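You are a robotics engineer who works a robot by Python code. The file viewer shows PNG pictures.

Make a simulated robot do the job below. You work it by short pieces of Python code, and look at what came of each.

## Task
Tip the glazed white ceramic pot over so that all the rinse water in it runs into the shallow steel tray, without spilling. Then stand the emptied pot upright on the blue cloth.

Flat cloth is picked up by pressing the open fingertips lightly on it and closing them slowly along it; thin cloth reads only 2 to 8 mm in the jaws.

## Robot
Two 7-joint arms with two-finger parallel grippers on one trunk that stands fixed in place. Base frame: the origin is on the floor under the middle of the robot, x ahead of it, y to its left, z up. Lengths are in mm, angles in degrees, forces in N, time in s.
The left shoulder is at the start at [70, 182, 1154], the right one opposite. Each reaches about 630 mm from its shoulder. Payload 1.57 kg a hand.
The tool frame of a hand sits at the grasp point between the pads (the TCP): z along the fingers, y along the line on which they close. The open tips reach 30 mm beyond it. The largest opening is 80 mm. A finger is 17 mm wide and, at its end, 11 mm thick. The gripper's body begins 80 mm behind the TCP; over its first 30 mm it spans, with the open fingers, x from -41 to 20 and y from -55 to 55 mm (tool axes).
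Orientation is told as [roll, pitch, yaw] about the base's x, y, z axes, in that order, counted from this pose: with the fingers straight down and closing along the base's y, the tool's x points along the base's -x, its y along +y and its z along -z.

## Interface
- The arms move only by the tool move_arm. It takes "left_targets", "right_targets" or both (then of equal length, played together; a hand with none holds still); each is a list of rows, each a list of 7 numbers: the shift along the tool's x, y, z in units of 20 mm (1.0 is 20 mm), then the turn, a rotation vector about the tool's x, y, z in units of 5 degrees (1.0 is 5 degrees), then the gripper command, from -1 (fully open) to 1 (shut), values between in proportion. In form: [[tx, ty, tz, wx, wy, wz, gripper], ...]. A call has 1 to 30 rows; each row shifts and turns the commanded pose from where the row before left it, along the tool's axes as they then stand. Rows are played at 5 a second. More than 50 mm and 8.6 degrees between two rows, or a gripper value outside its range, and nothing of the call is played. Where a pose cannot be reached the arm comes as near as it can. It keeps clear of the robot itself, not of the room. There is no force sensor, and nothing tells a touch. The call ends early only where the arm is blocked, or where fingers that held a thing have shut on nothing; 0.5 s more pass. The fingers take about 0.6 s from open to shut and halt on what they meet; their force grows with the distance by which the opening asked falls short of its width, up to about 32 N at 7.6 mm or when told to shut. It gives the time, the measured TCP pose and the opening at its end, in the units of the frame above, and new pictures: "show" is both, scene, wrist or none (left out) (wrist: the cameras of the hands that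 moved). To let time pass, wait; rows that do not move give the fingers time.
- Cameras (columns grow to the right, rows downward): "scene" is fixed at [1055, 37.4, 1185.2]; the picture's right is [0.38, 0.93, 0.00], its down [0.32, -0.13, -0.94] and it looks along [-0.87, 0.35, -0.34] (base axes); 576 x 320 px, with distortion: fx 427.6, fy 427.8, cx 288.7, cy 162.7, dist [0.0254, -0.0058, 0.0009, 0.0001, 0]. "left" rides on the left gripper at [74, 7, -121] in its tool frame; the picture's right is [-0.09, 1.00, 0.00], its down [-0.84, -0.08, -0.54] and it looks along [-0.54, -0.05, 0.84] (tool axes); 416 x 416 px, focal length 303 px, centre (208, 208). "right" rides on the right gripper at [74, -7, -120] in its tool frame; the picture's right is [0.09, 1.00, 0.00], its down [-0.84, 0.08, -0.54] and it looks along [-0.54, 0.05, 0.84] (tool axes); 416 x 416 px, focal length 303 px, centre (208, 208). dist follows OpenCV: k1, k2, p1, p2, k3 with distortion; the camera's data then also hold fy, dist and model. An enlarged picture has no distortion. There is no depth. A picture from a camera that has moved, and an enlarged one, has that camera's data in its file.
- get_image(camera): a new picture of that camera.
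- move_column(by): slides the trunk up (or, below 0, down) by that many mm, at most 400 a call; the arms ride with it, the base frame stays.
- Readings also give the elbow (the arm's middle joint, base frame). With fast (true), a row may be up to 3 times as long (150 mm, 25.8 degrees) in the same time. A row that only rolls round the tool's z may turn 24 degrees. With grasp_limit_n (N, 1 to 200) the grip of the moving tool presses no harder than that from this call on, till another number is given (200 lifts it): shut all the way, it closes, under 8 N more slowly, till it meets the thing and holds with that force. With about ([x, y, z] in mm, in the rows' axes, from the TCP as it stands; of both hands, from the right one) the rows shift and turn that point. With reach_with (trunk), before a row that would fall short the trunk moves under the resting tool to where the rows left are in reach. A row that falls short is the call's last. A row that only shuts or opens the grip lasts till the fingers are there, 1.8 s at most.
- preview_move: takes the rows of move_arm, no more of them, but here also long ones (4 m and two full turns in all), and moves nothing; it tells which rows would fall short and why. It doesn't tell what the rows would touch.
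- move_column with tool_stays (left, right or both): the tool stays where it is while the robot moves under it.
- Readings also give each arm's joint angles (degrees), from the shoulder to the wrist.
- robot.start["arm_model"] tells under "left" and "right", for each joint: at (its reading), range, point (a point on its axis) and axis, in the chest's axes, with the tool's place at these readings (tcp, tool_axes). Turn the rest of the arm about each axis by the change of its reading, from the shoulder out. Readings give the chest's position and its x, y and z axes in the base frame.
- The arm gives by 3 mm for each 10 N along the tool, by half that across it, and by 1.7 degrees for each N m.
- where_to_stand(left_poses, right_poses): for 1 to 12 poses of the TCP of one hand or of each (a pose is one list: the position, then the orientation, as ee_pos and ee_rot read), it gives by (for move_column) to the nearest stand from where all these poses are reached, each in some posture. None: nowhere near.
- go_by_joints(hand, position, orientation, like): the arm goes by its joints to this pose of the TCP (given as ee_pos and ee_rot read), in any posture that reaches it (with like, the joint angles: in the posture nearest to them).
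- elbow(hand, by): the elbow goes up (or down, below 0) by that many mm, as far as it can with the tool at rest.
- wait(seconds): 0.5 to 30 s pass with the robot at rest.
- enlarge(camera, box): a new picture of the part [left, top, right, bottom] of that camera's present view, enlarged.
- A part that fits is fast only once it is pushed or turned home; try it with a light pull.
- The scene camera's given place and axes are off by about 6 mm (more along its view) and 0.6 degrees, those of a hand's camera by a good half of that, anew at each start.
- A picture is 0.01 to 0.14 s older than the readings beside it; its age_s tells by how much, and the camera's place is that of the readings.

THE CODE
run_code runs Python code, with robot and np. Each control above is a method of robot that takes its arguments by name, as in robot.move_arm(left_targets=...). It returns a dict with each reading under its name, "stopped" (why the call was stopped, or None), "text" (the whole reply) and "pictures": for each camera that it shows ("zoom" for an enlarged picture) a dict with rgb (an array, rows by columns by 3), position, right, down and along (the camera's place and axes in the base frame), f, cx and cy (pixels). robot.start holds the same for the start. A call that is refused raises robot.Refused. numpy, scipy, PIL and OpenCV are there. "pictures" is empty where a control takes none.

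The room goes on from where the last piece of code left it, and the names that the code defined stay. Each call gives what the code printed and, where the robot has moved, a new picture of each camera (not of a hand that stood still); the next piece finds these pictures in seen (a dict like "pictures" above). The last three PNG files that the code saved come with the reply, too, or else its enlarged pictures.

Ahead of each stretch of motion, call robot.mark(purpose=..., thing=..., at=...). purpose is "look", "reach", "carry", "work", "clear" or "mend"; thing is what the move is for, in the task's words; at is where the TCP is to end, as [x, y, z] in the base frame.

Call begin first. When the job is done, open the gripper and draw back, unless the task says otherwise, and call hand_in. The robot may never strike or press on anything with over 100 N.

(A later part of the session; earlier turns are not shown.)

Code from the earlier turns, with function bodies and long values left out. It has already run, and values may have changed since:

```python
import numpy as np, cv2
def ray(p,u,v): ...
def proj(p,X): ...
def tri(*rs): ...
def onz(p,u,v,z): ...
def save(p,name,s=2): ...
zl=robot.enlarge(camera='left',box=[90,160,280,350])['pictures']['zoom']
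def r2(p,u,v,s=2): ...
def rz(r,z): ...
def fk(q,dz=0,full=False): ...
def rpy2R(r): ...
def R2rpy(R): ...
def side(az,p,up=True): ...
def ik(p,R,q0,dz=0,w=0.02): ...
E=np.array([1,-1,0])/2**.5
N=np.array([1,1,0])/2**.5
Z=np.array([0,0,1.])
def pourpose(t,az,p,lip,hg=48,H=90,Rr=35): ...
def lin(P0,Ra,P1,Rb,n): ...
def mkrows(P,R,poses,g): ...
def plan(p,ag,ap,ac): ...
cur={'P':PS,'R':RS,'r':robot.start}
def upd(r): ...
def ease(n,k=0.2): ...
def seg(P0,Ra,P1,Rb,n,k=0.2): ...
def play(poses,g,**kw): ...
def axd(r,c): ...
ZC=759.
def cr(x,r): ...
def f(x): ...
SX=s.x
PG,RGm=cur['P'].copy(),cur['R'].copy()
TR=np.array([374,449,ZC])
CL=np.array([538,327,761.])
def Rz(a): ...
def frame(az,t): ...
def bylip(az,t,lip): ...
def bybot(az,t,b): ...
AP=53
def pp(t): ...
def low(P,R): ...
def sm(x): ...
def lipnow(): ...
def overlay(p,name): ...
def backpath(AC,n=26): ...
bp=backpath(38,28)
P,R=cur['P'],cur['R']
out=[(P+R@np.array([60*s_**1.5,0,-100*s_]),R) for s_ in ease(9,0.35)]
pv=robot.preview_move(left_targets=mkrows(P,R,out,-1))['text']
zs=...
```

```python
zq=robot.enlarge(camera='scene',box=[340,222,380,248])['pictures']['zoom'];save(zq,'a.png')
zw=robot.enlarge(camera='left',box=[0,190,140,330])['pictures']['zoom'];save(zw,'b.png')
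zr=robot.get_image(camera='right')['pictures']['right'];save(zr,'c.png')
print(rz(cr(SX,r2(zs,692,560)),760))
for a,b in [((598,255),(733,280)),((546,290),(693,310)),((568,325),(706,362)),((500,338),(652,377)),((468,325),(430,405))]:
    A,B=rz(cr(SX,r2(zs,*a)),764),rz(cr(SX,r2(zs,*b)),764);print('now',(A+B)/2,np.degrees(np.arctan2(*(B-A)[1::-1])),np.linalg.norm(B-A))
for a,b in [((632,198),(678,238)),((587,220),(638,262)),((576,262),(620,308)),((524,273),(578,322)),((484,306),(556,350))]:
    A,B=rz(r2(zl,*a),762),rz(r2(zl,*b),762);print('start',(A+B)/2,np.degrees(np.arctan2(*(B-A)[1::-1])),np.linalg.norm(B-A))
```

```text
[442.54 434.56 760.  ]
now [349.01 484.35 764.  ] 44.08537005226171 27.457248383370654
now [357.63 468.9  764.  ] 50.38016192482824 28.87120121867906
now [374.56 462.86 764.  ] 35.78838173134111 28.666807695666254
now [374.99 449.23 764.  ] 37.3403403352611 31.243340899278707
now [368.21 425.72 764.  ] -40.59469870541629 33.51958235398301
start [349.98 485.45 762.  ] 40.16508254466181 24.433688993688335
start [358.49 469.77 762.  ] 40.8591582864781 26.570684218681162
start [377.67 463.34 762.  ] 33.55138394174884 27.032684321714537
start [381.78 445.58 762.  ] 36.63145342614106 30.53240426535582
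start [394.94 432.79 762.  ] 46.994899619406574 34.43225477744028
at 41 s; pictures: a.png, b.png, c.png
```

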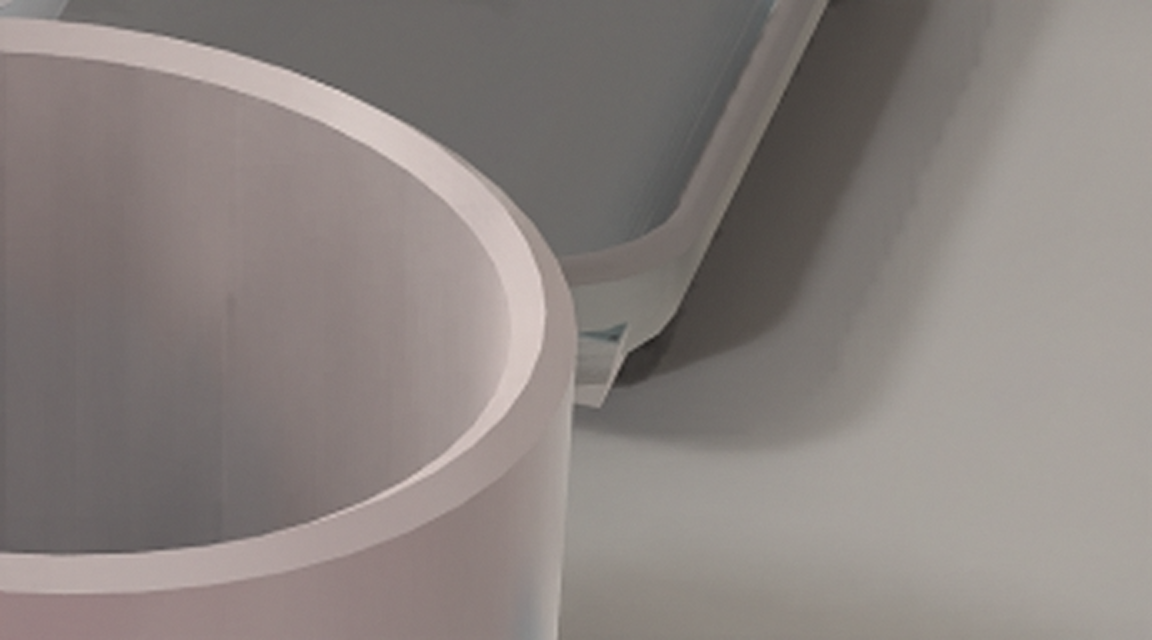

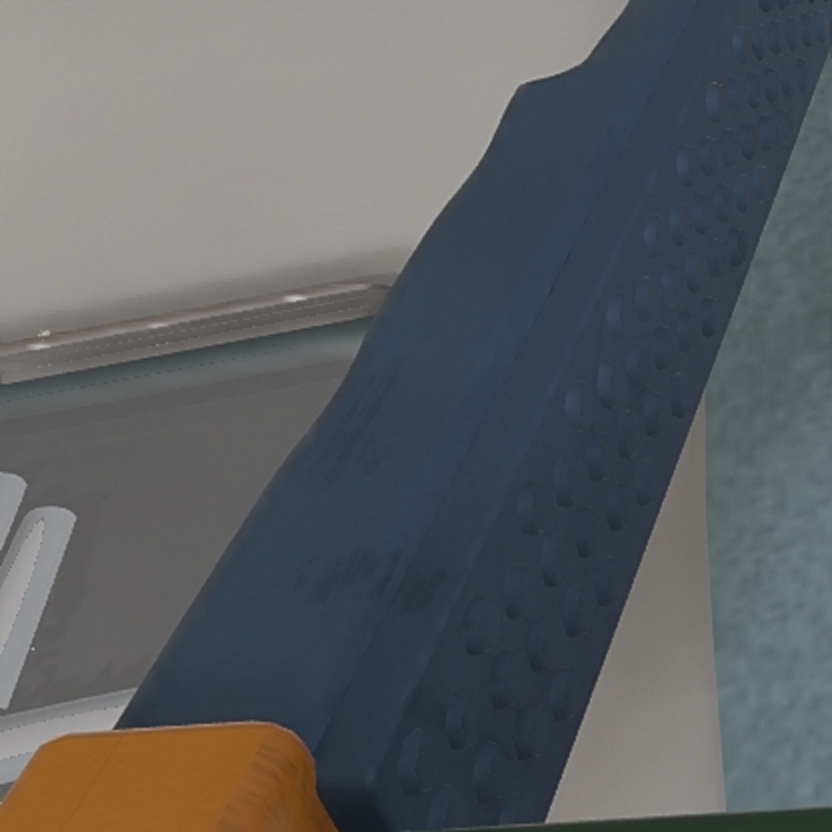

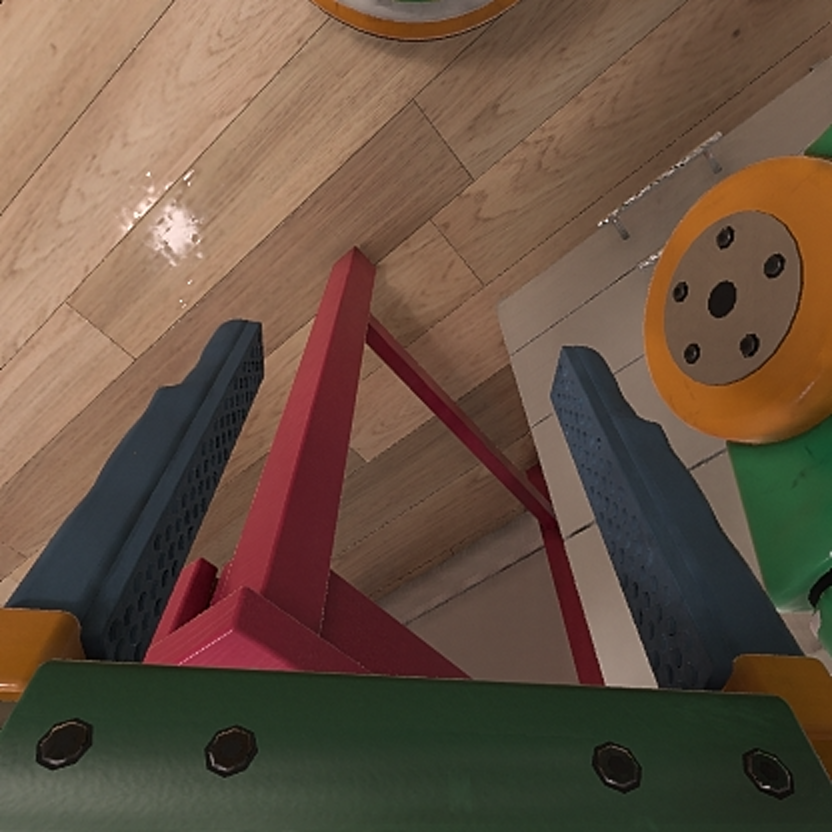

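```python
NT=np.array([372,422,792.])
P,R=cur['P'],cur['R']
for azs in (-40,140):
    ps=[(NT+35*Z,side(azs,90)),(NT,side(azs,90)),(np.array([401,434,792.]),side(azs+87,90)),(np.array([401,434,880.]),side(azs+87,90))]
    print(azs,robot.where_to_stand(left_poses=[list(a)+list(R2rpy(b)) for a,b in ps])['text'])
    for dz in (0,80,140,200,260):
        print('  ',dz,robot.preview_move(left_targets=mkrows(P,R,[(a-dz*Z,b) for a,b in ps],-1))['text'][:200])
import os;print(sorted(os.listdir('.')))
```

```text
-40 by: None
   0 left hand would fall short: row 3, 4 (row 3: the arm is stretched; short by 7.0 mm and 12.0 degrees; the last pose is in reach with the trunk moved by 150.0 mm; with reach_with the robot looks for a p
   80 left hand would fall short: row 4 (row 4: the arm is stretched; short by 31.0 mm and 0.0 degrees; the last pose is in reach with the trunk moved by 50.0 mm; with reach_with the robot looks for a place
   140 every row is in reach
   200 left hand would fall short: row 3 (row 3: the arm is stretched; short by 3.0 mm and 4.0 degrees; another posture of the arm reaches the last pose; with reach_with the robot looks for a place from whic
   260 left hand would fall short: row 3, 4 (row 3: the arm is stretched; short by 22.0 mm and 55.0 degrees; another posture of the arm reaches the last pose; with reach_with the robot looks for a place from
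140 by: None
   0 left hand would fall short: row 3, 4 (row 3: joint 7 at its end (1 is at the shoulder); short by 6.0 mm and 12.0 degrees; the last pose is in reach with the trunk moved by 150.0 mm; with reach_with th
   80 left hand would fall short: row 4 (row 4: joint 7 at its end (1 is at the shoulder); short by 66.0 mm and 0.0 degrees; the last pose is in reach with the trunk moved by 50.0 mm; with reach_with the ro
   140 every row is in reach
   200 left hand would fall short: row 3 (row 3: joint 7 at its end (1 is at the shoulder); short by 4.0 mm and 4.0 degrees; another posture of the arm reaches the last pose; with reach_with the robot looks 
   260 left hand would fall short: row 3, 4 (row 3: the arm is stretched; short by 22.0 mm and 55.0 degrees; another posture of the arm reaches the last pose; with reach_with the robot looks for a place from
['.link', '.mark', '.new', '.shown', 'a.png', 'b.png', 'c.png', 'now.json', 'pics', 'printed.txt']
at 41 s; pictures: scene
```

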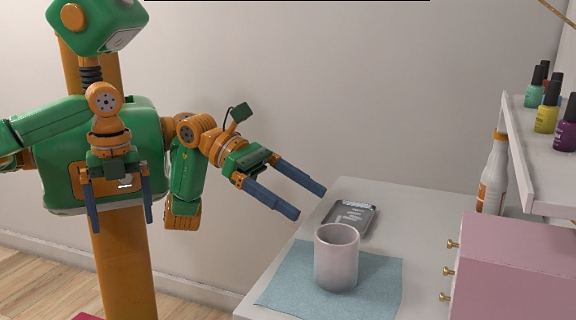

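```python
def tippose(tip,az,pit):
    Rr=side(az,pit);return np.array(tip,float)-30*Rr[:,2],Rr
for dz in (100,140,180,220):
    ps=[tippose([372,422,800],-40,90),tippose([372,422,761],-40,90),tippose([386,424,761],3,87),tippose([400,433,762],45,83),tippose([370,405,850],45,80)]
    # trunk rises with the hand riding
    print(dz,'ride',robot.preview_move(left_targets=mkrows(P,R,[(a-dz*Z,b) for a,b in ps],-1))['text'][:200])
    q=np.array(cur['r']['left_joint angles']);Pp,Rp=fk(q,-260+dz)
    for a,b in ps:
        for a1,b1 in lin(Pp,Rp,a,b,10): q,e=ik(a1,b1,q,-260+dz)
        Pp,Rp=a,b;print('    ',q.round(),round(e,1),fk(q,-260+dz,True)[2][3].round())
```

```text
100 ride every row is in reach
     [  82.   14.   61.   58.  114.  111. -106.] 0.0 [276. 255. 976.]
     [  76.   13.   65.   60.  117.  107. -106.] 0.0 [274. 251. 953.]
     [ 79.  13.  69.  59. 114. 102. -63.] 0.0 [276. 250. 962.]
     [ 80.  10.  72.  60. 111.  96. -21.] 0.0 [280. 239. 965.]
     [ 88.   0.  62.  82. 102. 109. -33.] 0.0 [289. 202. 996.]
140 ride every row is in reach
     [  73.   15.   59.   60.  124.  110. -104.] 0.0 [271. 255. 984.]
     [  68.   14.   63.   59.  126.  104. -103.] 0.0 [266. 253. 965.]
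     [ 71.  13.  69.  58. 122.  99. -61.] 0.0 [270. 251. 975.]
     [ 73.  10.  72.  59. 118.  92. -19.] 0.0 [274. 240. 979.]
     [ 79.  -1.  63.  86. 110. 107. -33.] 0.0 [ 287.  198. 1003.]
180 ride every row is in reach
     [  64.   16.   57.   59.  134.  107. -100.] 0.0 [260. 259. 995.]
     [ 60.  16.  60.  55. 137. 100. -98.] 0.0 [253. 259. 980.]
     [ 64.  15.  66.  54. 131.  95. -57.] 0.0 [259. 256. 990.]
     [ 66.  11.  70.  55. 126.  88. -16.] 0.0 [265. 245. 995.]
     [ 70.  -1.  62.  88. 119. 106. -30.] 0.0 [ 279.  198. 1009.]
220 ride every row is in reach
     [ 56.  18.  52.  55. 145. 103. -95.] 0.0 [ 246.  266. 1012.]
     [ 53.  19.  55.  48. 147.  95. -92.] 0.0 [ 239.  269. 1004.]
     [ 57.  18.  62.  46. 141.  90. -52.] 0.0 [ 245.  267. 1012.]
     [ 59.  14.  66.  48. 135.  83. -10.] 0.0 [ 251.  256. 1014.]
     [ 60.   0.  60.  88. 129. 106. -25.] 0.0 [ 265.  202. 1014.]
at 41 s; pictures: scene
```

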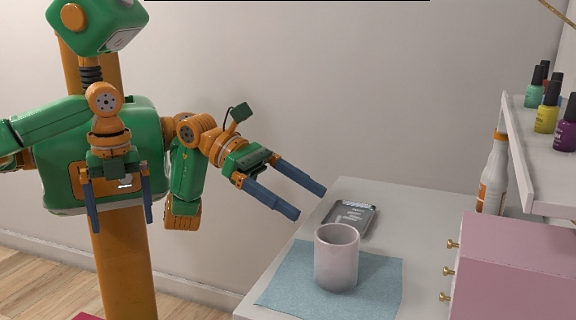

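```python
def gcmd(o): return 1-2*o/80
robot.mark(purpose='mend',thing='nail tip turned by the water in the shallow steel tray',at=[373.,421.5,791.])
r=upd(robot.move_column(by=150))
HP,HR=tippose([373,421.5,787],-40,90)
ps=seg(cur['P'],cur['R'],HP,HR,18,0.2);gs=[gcmd(80+(15-80)*sm((i+1)/12)) for i in range(18)]
pv=robot.preview_move(left_targets=mkrows(cur['P'],cur['R'],ps,gs))['text'];print(pv)
if pv.startswith('every'):
    r=play(ps,gs);print(HP,R2rpy(HR))
    zh=robot.enlarge(camera='left',box=[120,60,310,250])['pictures']['zoom'];save(zh,'a.png',2.5)
    zs=robot.enlarge(camera='scene',box=[305,180,395,240])['pictures']['zoom'];save(zs,'b.png')
```

```text
{'t': 43.1, 'stopped': None, 'left_ee_pos': [482.6, 283.1, 1045.2], 'left_ee_rot': [-0.8, 68.6, -143.0], 'left_opening': 79.8, 'left_joint angles': [53.2, -13.3, 4.2, 113.4, 133.1, 94.1, 1.5], 'left_elbow': [255.7, 133.8, 934.4], 'chest position': [3.2, 0.8, 1045.2]}
every row is in reach
{'t': 47.0, 'stopped': None, 'left_ee_pos': [372.5, 421.9, 816.9], 'left_ee_rot': [0.4, 0.1, 139.8], 'left_opening': 16.7, 'left_joint angles': [73.3, 11.8, 67.4, 61.2, 117.7, 103.7, -106.5], 'left_elbow': [272.1, 245.7, 991.6], 'chest position': [2.9, -0.2, 1044.2]}
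[373.  421.5 817. ] [  0.   0. 140.]
at 47 s; pictures: scene, right, left, a.png, b.png
```

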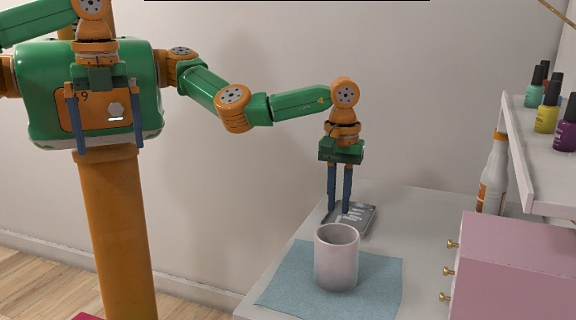

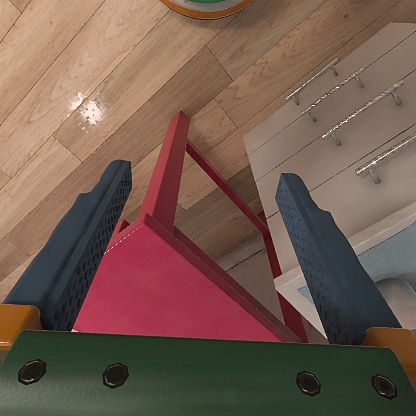

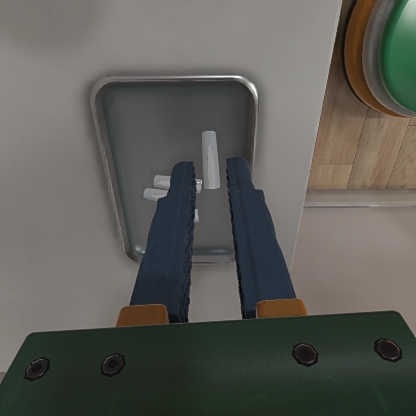

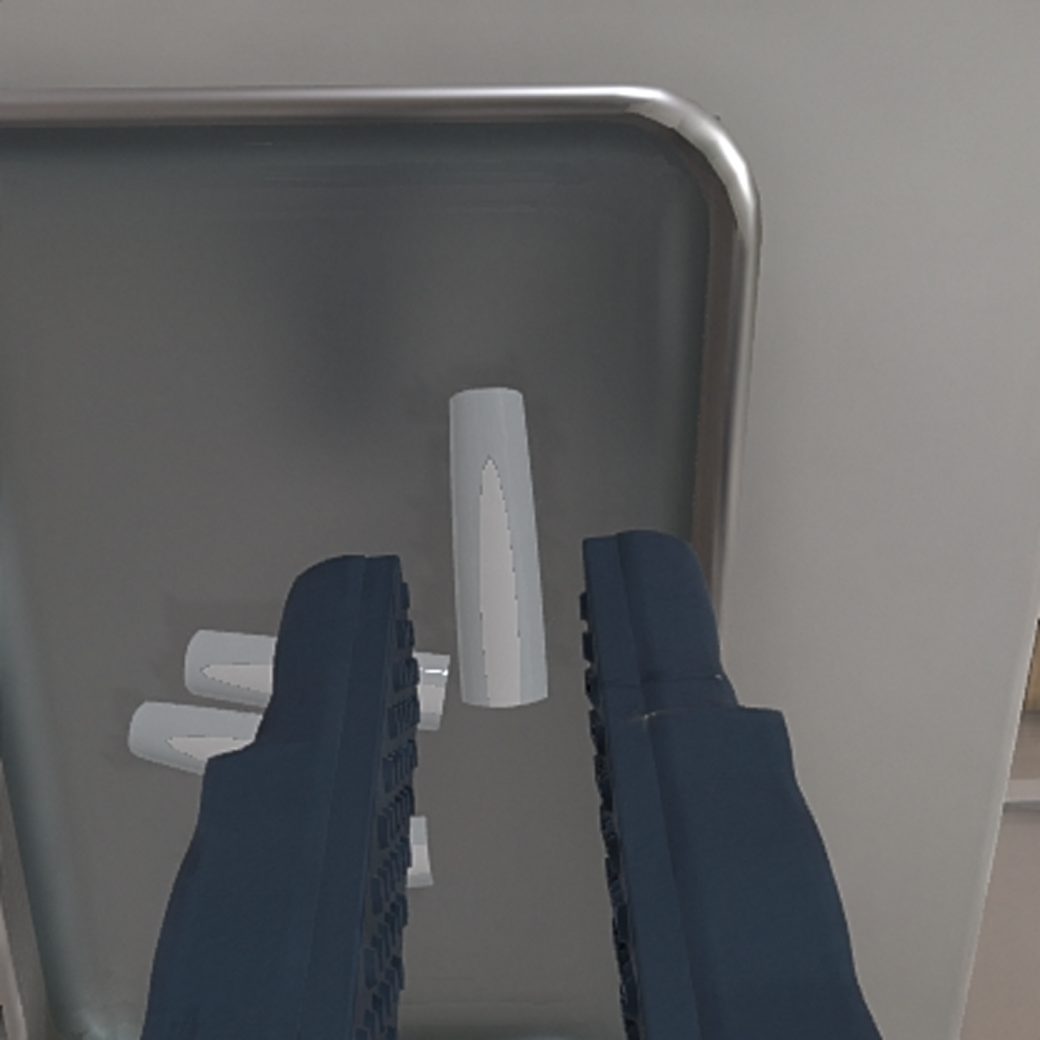

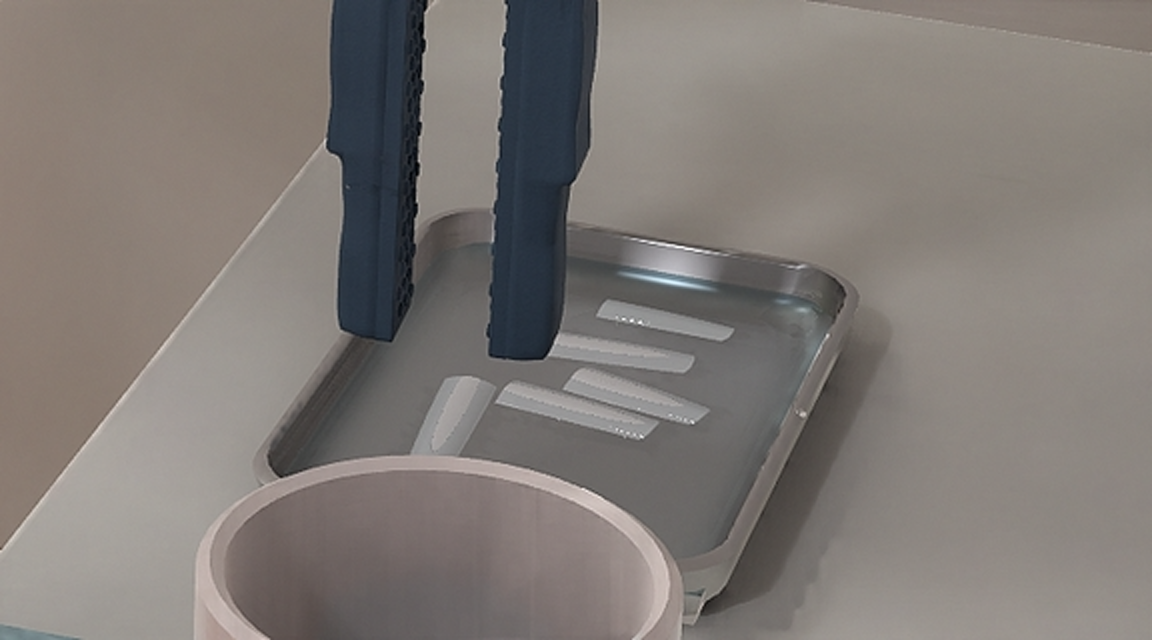

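```python
P,R=cur['P'],cur['R']
def rh(u,v): return r2(zh,u,v,2.5)
for n,a in dict(Li=(398,556),Ri=(584,540),Lo=(292,582),Ro=(695,550)).items():
    o,d=rh(*a);o=R.T@(o-P);d=R.T@d;print(n,o+d*(30-o[2])/d[2])
# finger tip inner front corners, two cameras
for a,b,y in (((398,556),(490,357),-8.35),((584,540),(391,341),8.35)):
    X,e=tri(rh(*a),cr(SX,r2(zs,*b)));print('tip tri',X,np.round(e,1),'model',P+R@[8.5,y,30])
def tc(X): return np.array([(X-TR)@E,(X-TR)@N,X[2]])
for n,a,b in (('wide +n',(462,700),(496,387)),('wide -n',(548,695),(441,381)),('crest point',(490,457),(436,452)),('4th narrow',(200,630),(644,440)),('3rd narrow',(143,704),(696,424)),('4th wide',(450,655),(496,401))):
    X,e=tri(rh(*a),cr(SX,r2(zs,*b)));print(n,X,np.round(e,1),tc(X))
for z in (760,763):
    print(z,{n:tc(rz(rh(*a),z)).round(1).tolist() for n,a in dict(n1=(451,398),n2=(522,393),w1=(462,700),w2=(548,695),nb=(450,655),nb2=(200,630),wall=(695,500),wall2=(708,230)).items()})
# tray rim from this view and the first one
full=seen['left'];save(full,'a.png',2.5)
```

```text
Li [ 8.65 -7.5  30.  ]
Ri [ 8.65 10.7  30.  ]
Lo [  6.87 -18.24  30.  ]
Ro [ 6.6  21.41 30.  ]
tip tri [383.61 423.83 784.54] [1.2 1.2] model [384.29 422.6  786.86]
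tip tri [371.98 409.34 785.39] [1.1 1.1] model [373.51 409.84 786.97]
wide +n [359.67 439.34 763.45] [1. 1.] [ -3.3  -16.96 763.45]
wide -n [352.56 431.54 763.  ] [0.7 0.7] [ -2.81 -27.5  763.  ]
crest point [378.89 415.61 764.06] [1.4 1.4] [ 27.07 -20.15 764.06]
4th narrow [387.66 455.16 762.26] [1.6 1.6] [  5.3   14.02 762.26]
3rd narrow [386.21 467.52 762.31] [1.5 1.5] [ -4.46  21.73 762.31]
4th wide [365.01 436.15 763.66] [1.3 1.3] [  2.73 -15.45 763.66]
760 {'n1': [32.8, -17.3, 760.0], 'n2': [33.3, -25.0, 760.0], 'w1': [-4.7, -17.9, 760.0], 'w2': [-4.2, -28.3, 760.0], 'nb': [1.4, -16.5, 760.0], 'nb2': [5.1, 13.0, 760.0], 'wall': [20.7, -44.6, 760.0], 'wall2': [50.3, -44.2, 760.0]}
763 {'n1': [33.9, -17.3, 763.0], 'n2': [34.3, -24.9, 763.0], 'w1': [-3.1, -17.9, 763.0], 'w2': [-2.5, -28.2, 763.0], 'nb': [3.0, -16.6, 763.0], 'nb2': [6.6, 12.4, 763.0], 'wall': [21.9, -44.2, 763.0], 'wall2': [51.1, -43.8, 763.0]}
at 47 s; pictures: a.png
```

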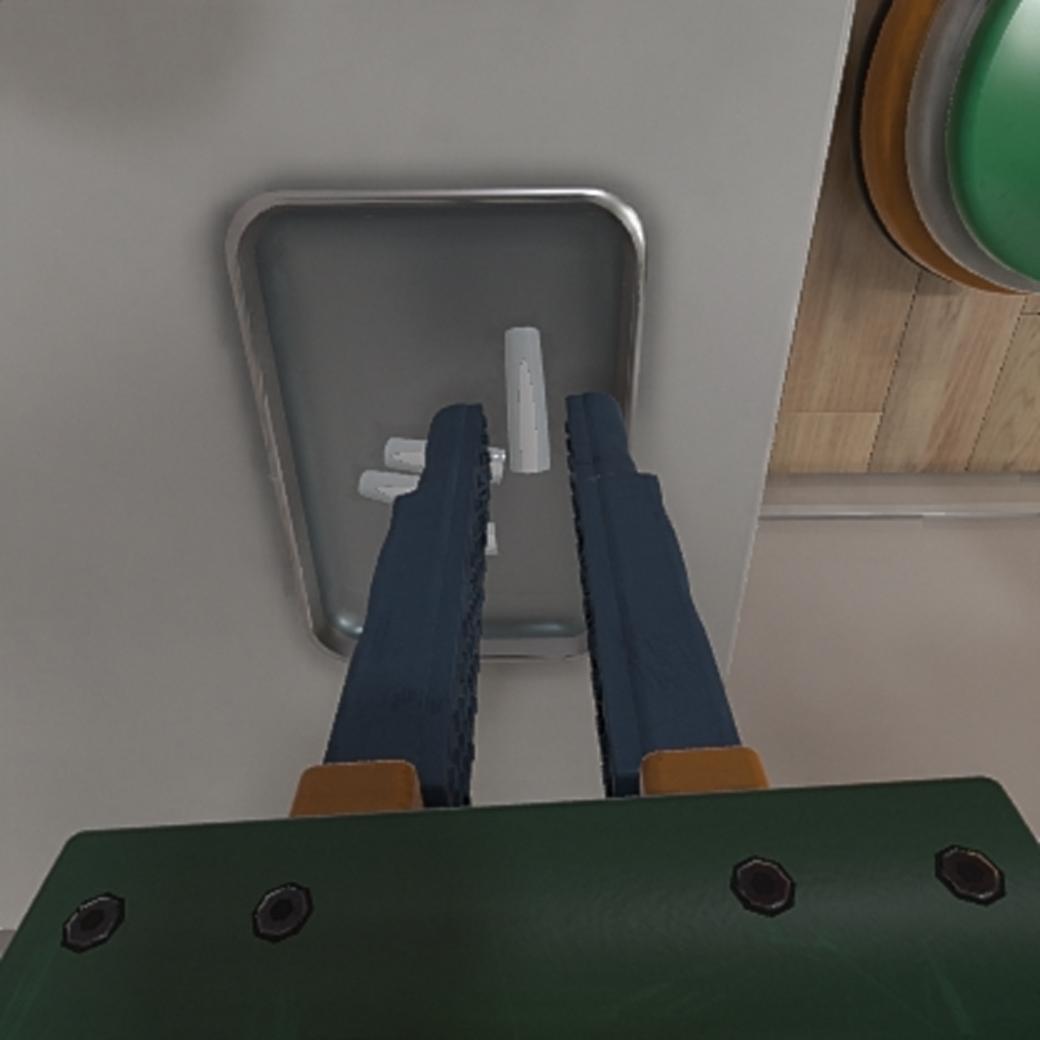

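```python
P,R=cur['P'],cur['R']
Pg=P+0.8*N+0.5*E-21.5*Z;Rg=side(-41.5,90)
robot.mark(purpose='mend',thing='nail tip turned by the water in the shallow steel tray',at=[float(x) for x in Pg])
ps=[(P+(Pg-P)*s_,Rg) for s_ in (0.15,0.4,0.62,0.78,0.89,0.96,1)]
r=play(ps,gcmd(15));print(Pg)
zh2=robot.enlarge(camera='left',box=[145,90,275,220])['pictures']['zoom'];save(zh2,'a.png',2.5)
zs2=robot.enlarge(camera='scene',box=[315,198,375,235])['pictures']['zoom'];save(zs2,'b.png')
```

```text
{'t': 48.7, 'stopped': None, 'left_ee_pos': [376.4, 421.0, 795.2], 'left_ee_rot': [-0.1, 0.0, 138.8], 'left_opening': 16.7, 'left_joint angles': [70.6, 11.3, 69.1, 60.3, 119.3, 100.3, -106.4], 'left_elbow': [269.0, 243.0, 982.2], 'chest position': [2.9, -0.2, 1044.2]}
[373.42 422.11 795.4 ]
at 49 s; pictures: scene, left, a.png, b.png
```

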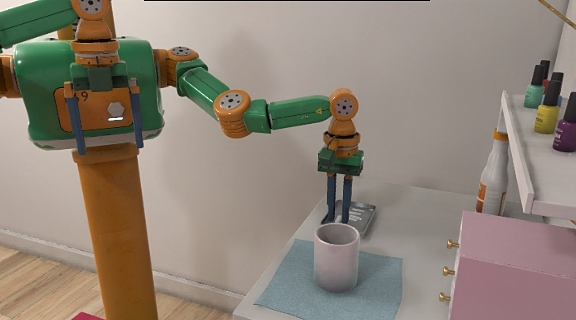

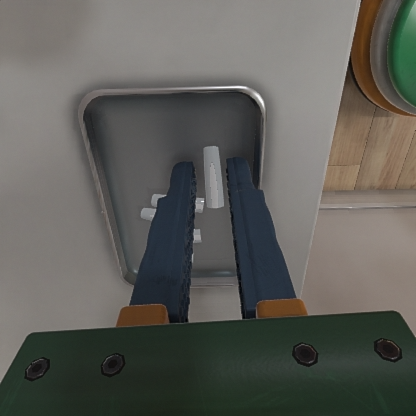

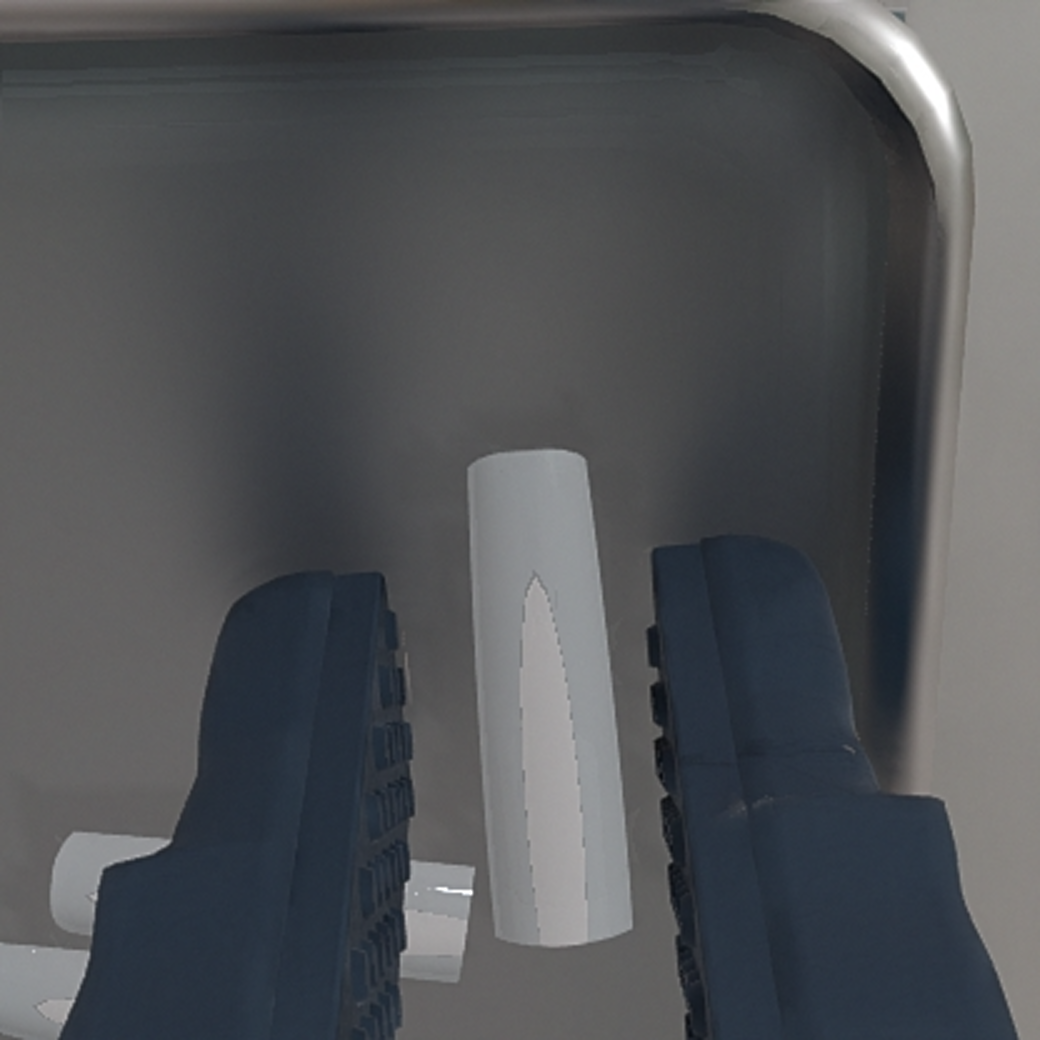

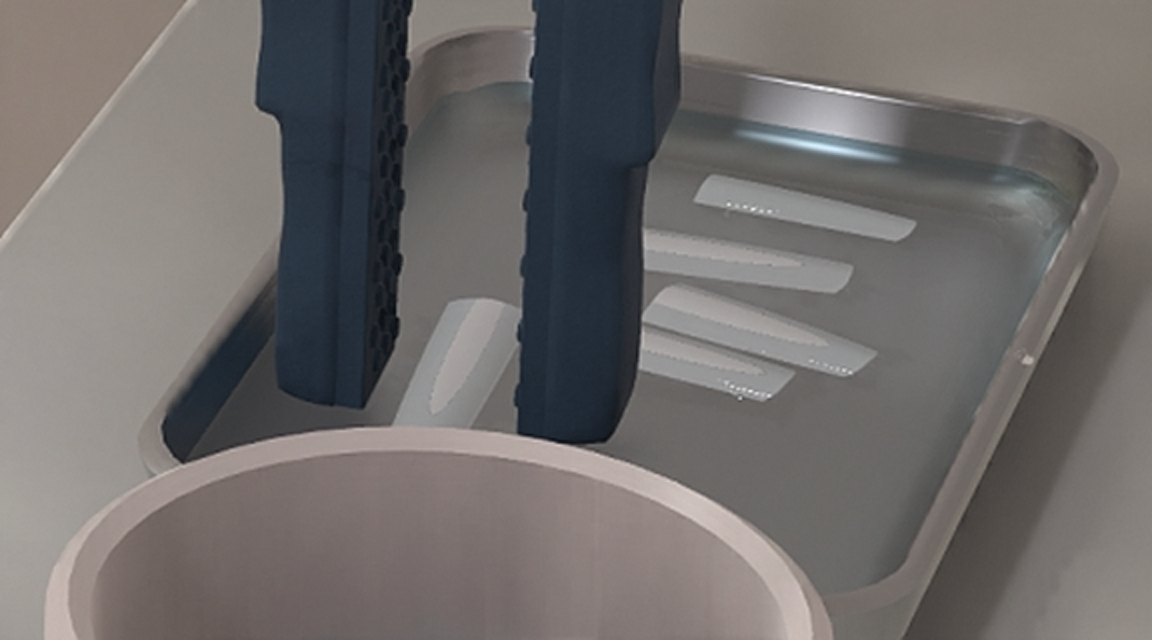

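```python
def rh2(u,v): return r2(zh2,u,v,2.5)
for n,a,b in (('finger -n',(653,549),(364,408)),('crest point',(536,572),(438,414)),('wide -n',(633,929),(447,305)),('wide crest',(563,946),(488,298)),('4th narrow',(68,833),(775,401))):
    X,e=tri(rh2(*a),cr(SX,r2(zs2,*b)));print(n,X,np.round(e,1),tc(X))
print(tc(cur['P']))
```

```text
finger -n [373.3  409.56 764.24] [1.2 1.2] [ 27.39 -28.39 764.24]
crest point [377.85 416.5  764.16] [1.5 1.5] [ 25.7  -20.26 764.16]
wide -n [351.84 432.29 762.52] [0.9 0.9] [ -3.86 -27.49 762.52]
wide crest [355.37 436.02 764.41] [0.8 0.8] [ -3.99 -22.36 764.41]
4th narrow [387.3  456.03 761.83] [1.5 1.5] [  4.44  14.37 761.83]
[ 21.5 -18.1 795.2]
at 49 s; pictures: none, as the robot has not moved
```

```python
P,R=cur['P'],cur['R']
Pg=P-0.8*N-2.2*Z
r=play([((P+Pg)/2,R),(Pg,R)],gcmd(15));print(Pg)
r=upd(robot.move_arm(left_targets=[[0,0,0,0,0,0,1]],grasp_limit_n=2))
zh2=robot.enlarge(camera='left',box=[145,90,275,220])['pictures']['zoom'];save(zh2,'a.png',2.5)
zs2=robot.enlarge(camera='scene',box=[315,198,375,235])['pictures']['zoom'];save(zs2,'b.png')
```

```text
{'t': 49.3, 'stopped': None, 'left_ee_pos': [374.9, 420.6, 793.4], 'left_ee_rot': [-0.2, 0.0, 138.8], 'left_opening': 16.5, 'left_joint angles': [70.3, 11.2, 69.3, 60.5, 119.5, 100.1, -106.5], 'left_elbow': [270.3, 244.6, 978.8], 'chest position': [2.7, -0.3, 1044.2]}
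[375.83 420.43 793.  ]
{'t': 50.3, 'stopped': None, 'left_ee_pos': [374.8, 419.2, 794.9], 'left_ee_rot': [-0.3, -0.2, 138.8], 'left_opening': 6.6, 'left_joint angles': [70.4, 11.1, 69.2, 60.6, 119.3, 100.1, -106.5], 'left_elbow': [270.3, 244.6, 978.8], 'chest position': [2.5, 0.5, 1042.7]}
at 50 s; pictures: scene, left, a.png, b.png
```

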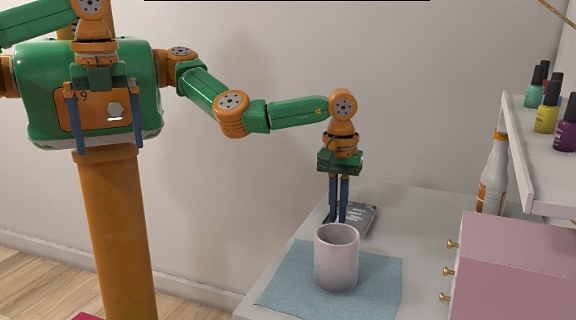

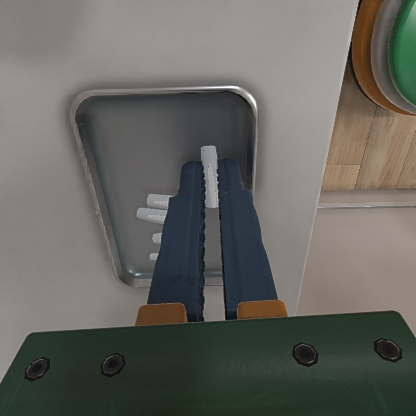

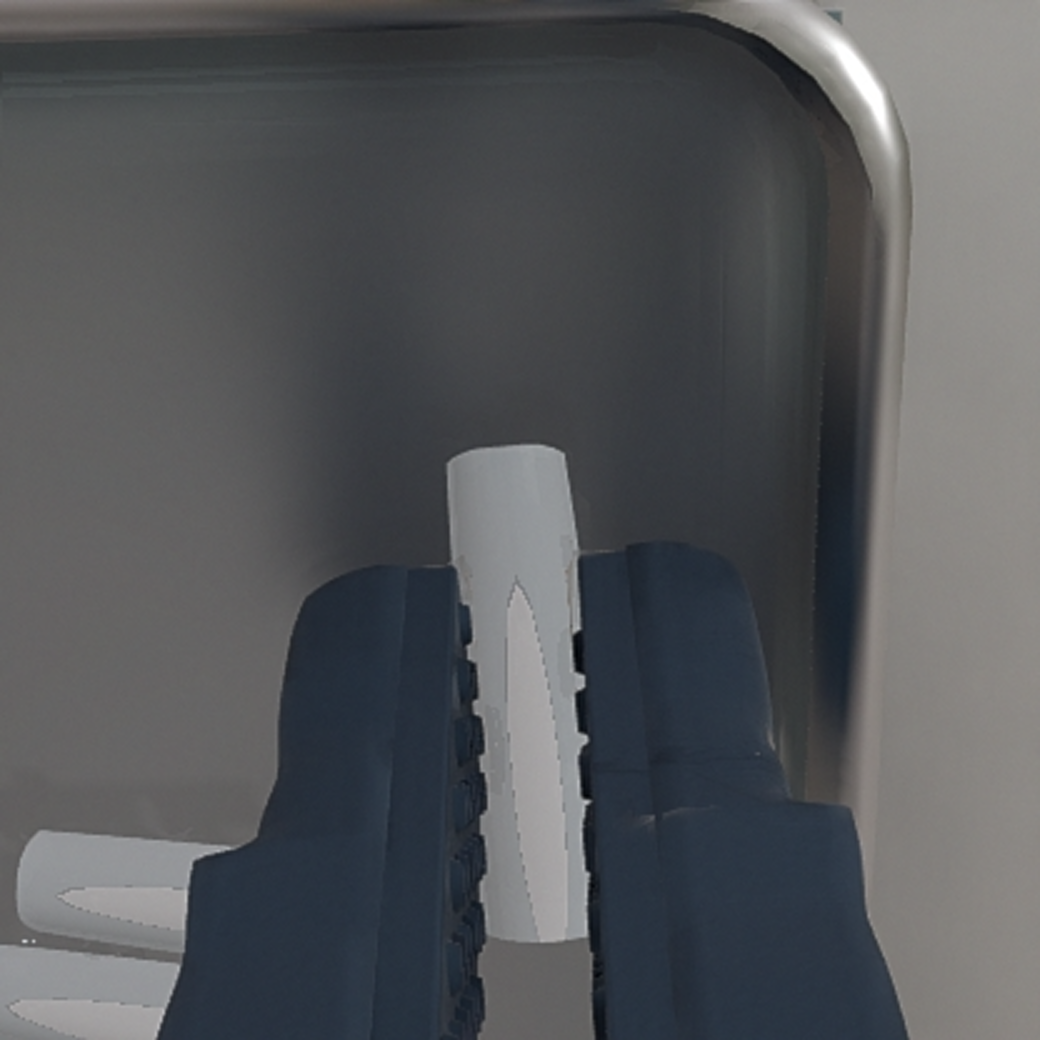

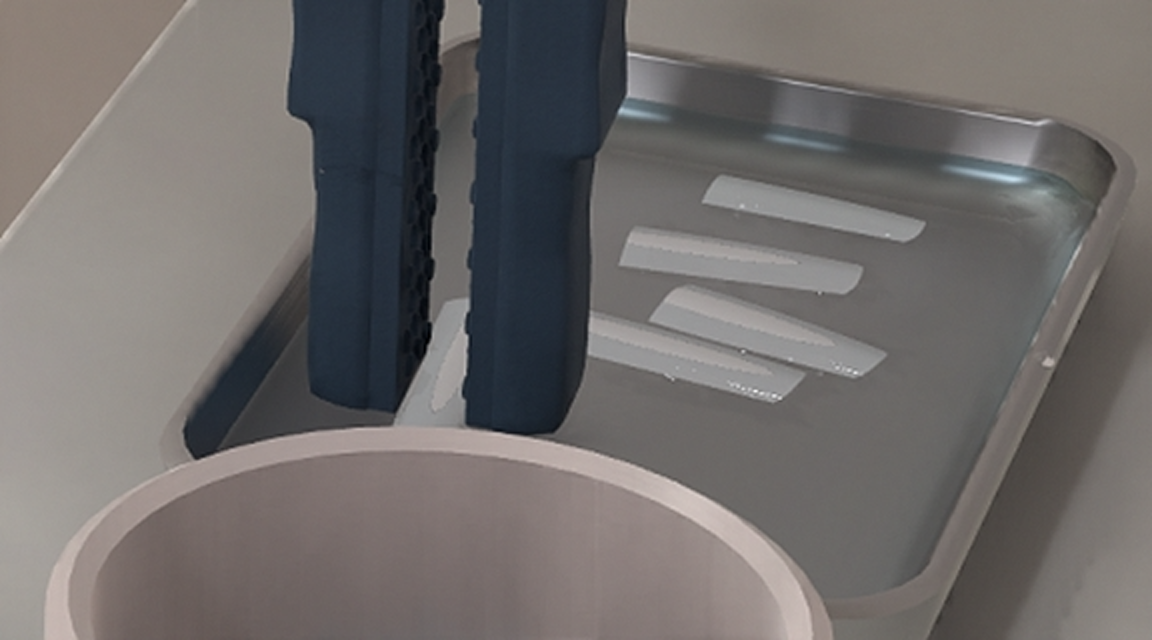

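```python
P,R=cur['P'],cur['R']
r=play([(P+2*Z,R),(P+4*Z+0.5*E,R),(P+4.5*Z+3*E,R)],1);print(tc(cur['P']))
zh2=robot.enlarge(camera='left',box=[145,90,275,220])['pictures']['zoom'];save(zh2,'a.png',2.5)
zs2=robot.enlarge(camera='scene',box=[315,198,375,235])['pictures']['zoom'];save(zs2,'b.png')
```

```text
{'t': 51.4, 'stopped': None, 'left_ee_pos': [377.2, 418.5, 797.7], 'left_ee_rot': [-0.4, 0.3, 138.8], 'left_opening': 0.0, 'left_joint angles': [70.7, 10.4, 69.1, 61.7, 119.3, 100.6, -106.8], 'left_elbow': [273.3, 243.3, 978.3], 'chest position': [2.2, 2.1, 1042.9]}
[ 23.83 -19.3  797.7 ]
at 51 s; pictures: scene, left, a.png, b.png
```

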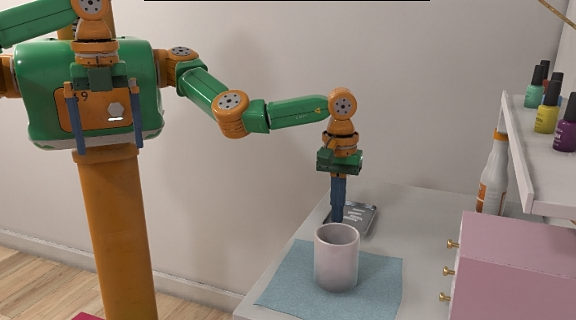

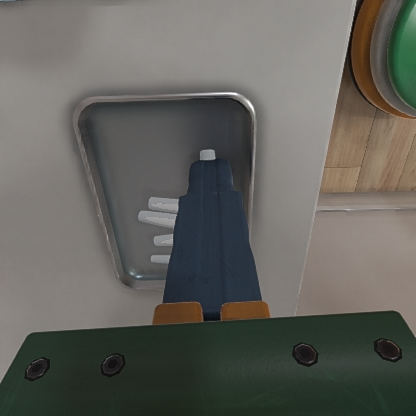

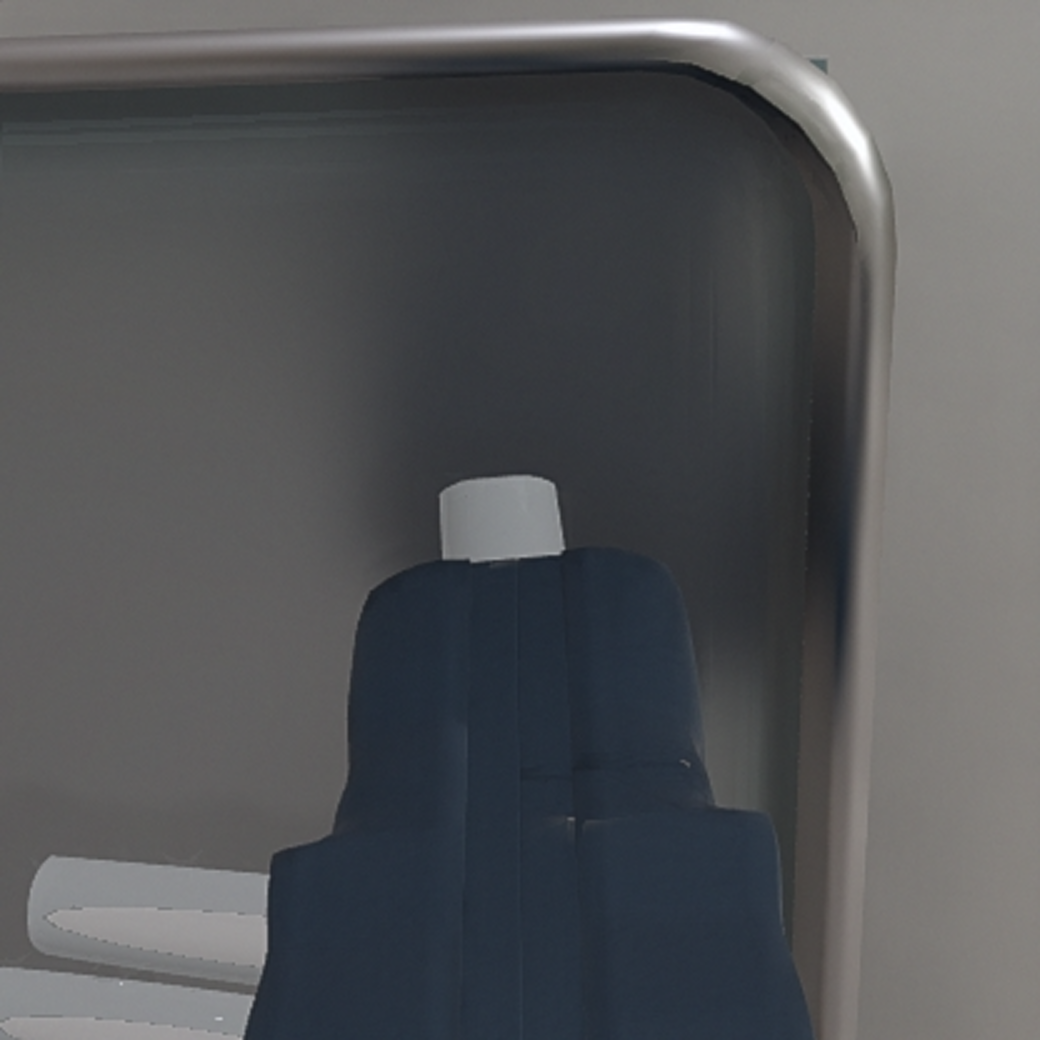

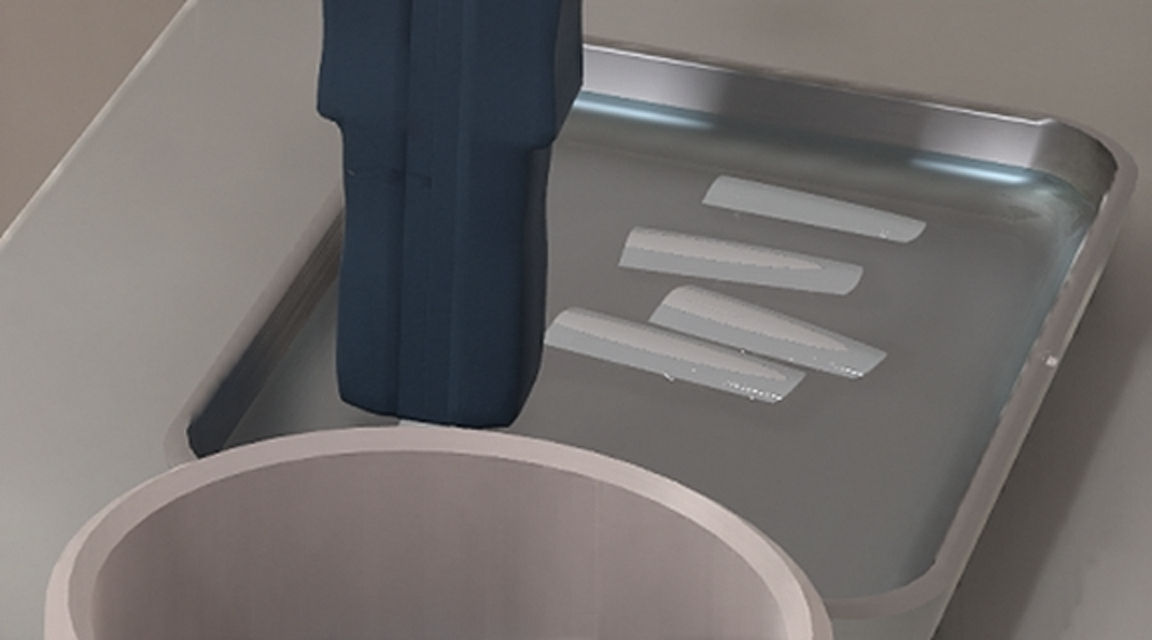

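```python
P,R=cur['P'].copy(),cur['R'].copy()
PM0,RM0=P.copy(),R.copy()
def mendpose(a,dz=-1.8):
    ph=np.radians(4+a)
    return PM0+N*(25*(np.sin(ph)-np.sin(np.radians(4))))+E*(2.0*min(1,a/25))+Z*dz,Rz(a)@RM0
allp=[mendpose(a) for a in (0,15,30,45,60,75,85)]
print(robot.preview_move(left_targets=mkrows(P,R,allp,1))['text'])
robot.mark(purpose='mend',thing='nail tip turned by the water in the shallow steel tray',at=[float(x) for x in allp[-1][0]])
ps=[mendpose(0,-1.0),mendpose(0)]+[mendpose(a) for a in (2,6,11,16,21,26,30)]
r=play(ps,1);print(tc(cur['P']));last=ps[-1]
zh2=robot.enlarge(camera='left',box=[110,80,300,270])['pictures']['zoom'];save(zh2,'a.png',2.5)
zs2=robot.enlarge(camera='scene',box=[315,198,375,235])['pictures']['zoom'];save(zs2,'b.png')
```

```text
every row is in reach
{'t': 53.7, 'stopped': None, 'left_ee_pos': [387.2, 426.2, 796.9], 'left_ee_rot': [-0.3, 0.1, 168.6], 'left_opening': 0.0, 'left_joint angles': [74.3, 14.0, 72.2, 51.7, 115.6, 96.4, -73.2], 'left_elbow': [269.6, 253.8, 993.8], 'chest position': [1.8, 2.1, 1043.0]}
[ 25.46  -6.79 796.9 ]
at 54 s; pictures: scene, left, a.png, b.png
```

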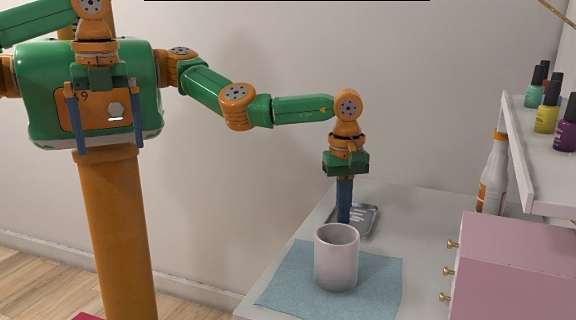

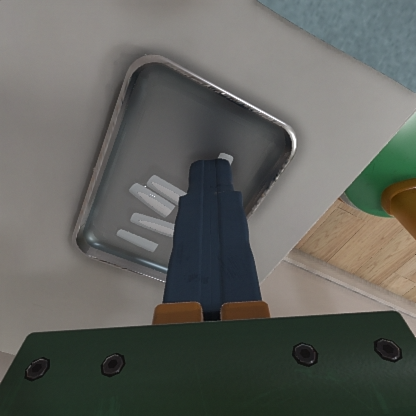

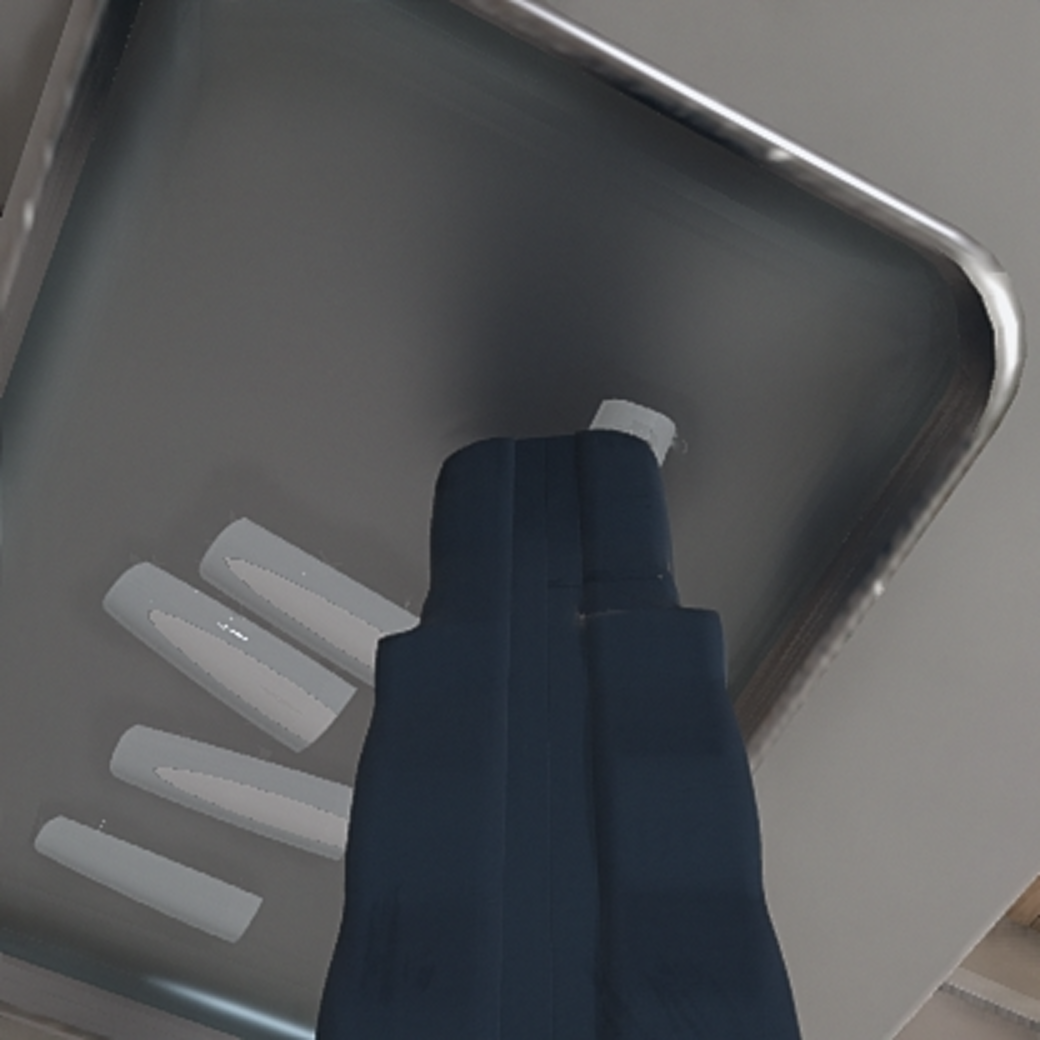

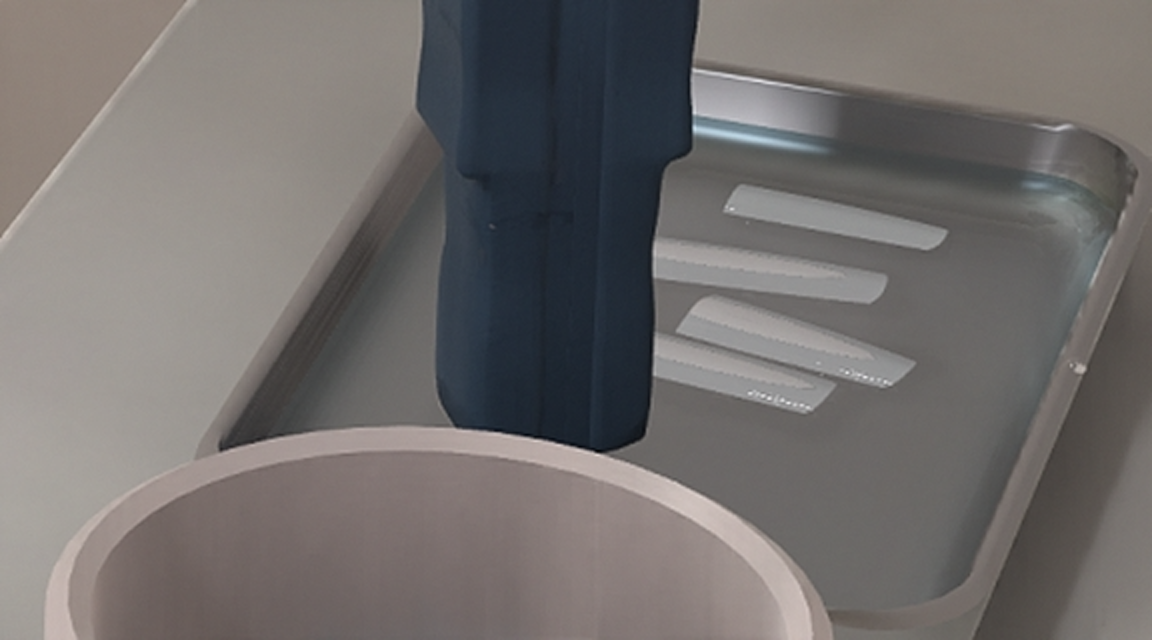

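```python
a,b=rz(rh2(603,402),762.3),rz(rh2(676,425),762.3)
print(tc(a),tc(b),tc((a+b)/2),np.degrees(np.arctan2(*(a-b)[1::-1]))-90)
for p1,p2 in (((589,430),(603,402)),((663,463),(676,428))):
    a,b=rz(rh2(*p1),762.3),rz(rh2(*p2),762.3);print(np.degrees(np.arctan2(*(b-a)[1::-1])))
for n,p in dict(wall1=(962,370),wall2=(742,690),nb1=(246,518),nb2=(420,617)).items(): print(n,tc(rz(rh2(*p),764)))
```

```text
[ 36.26  -9.62 762.3 ] [ 37.59 -17.2  762.3 ] [ 36.92 -13.41 762.3 ] -34.997409188388616
-40.79658450341568
-33.389668528495314
wall1 [ 56.18 -38.03 764.  ]
wall2 [ 15.11 -38.85 764.  ]
nb1 [  8.61  16.51 764.  ]
nb2 [  6.64  -4.17 764.  ]
at 54 s; pictures: none, as the robot has not moved
```

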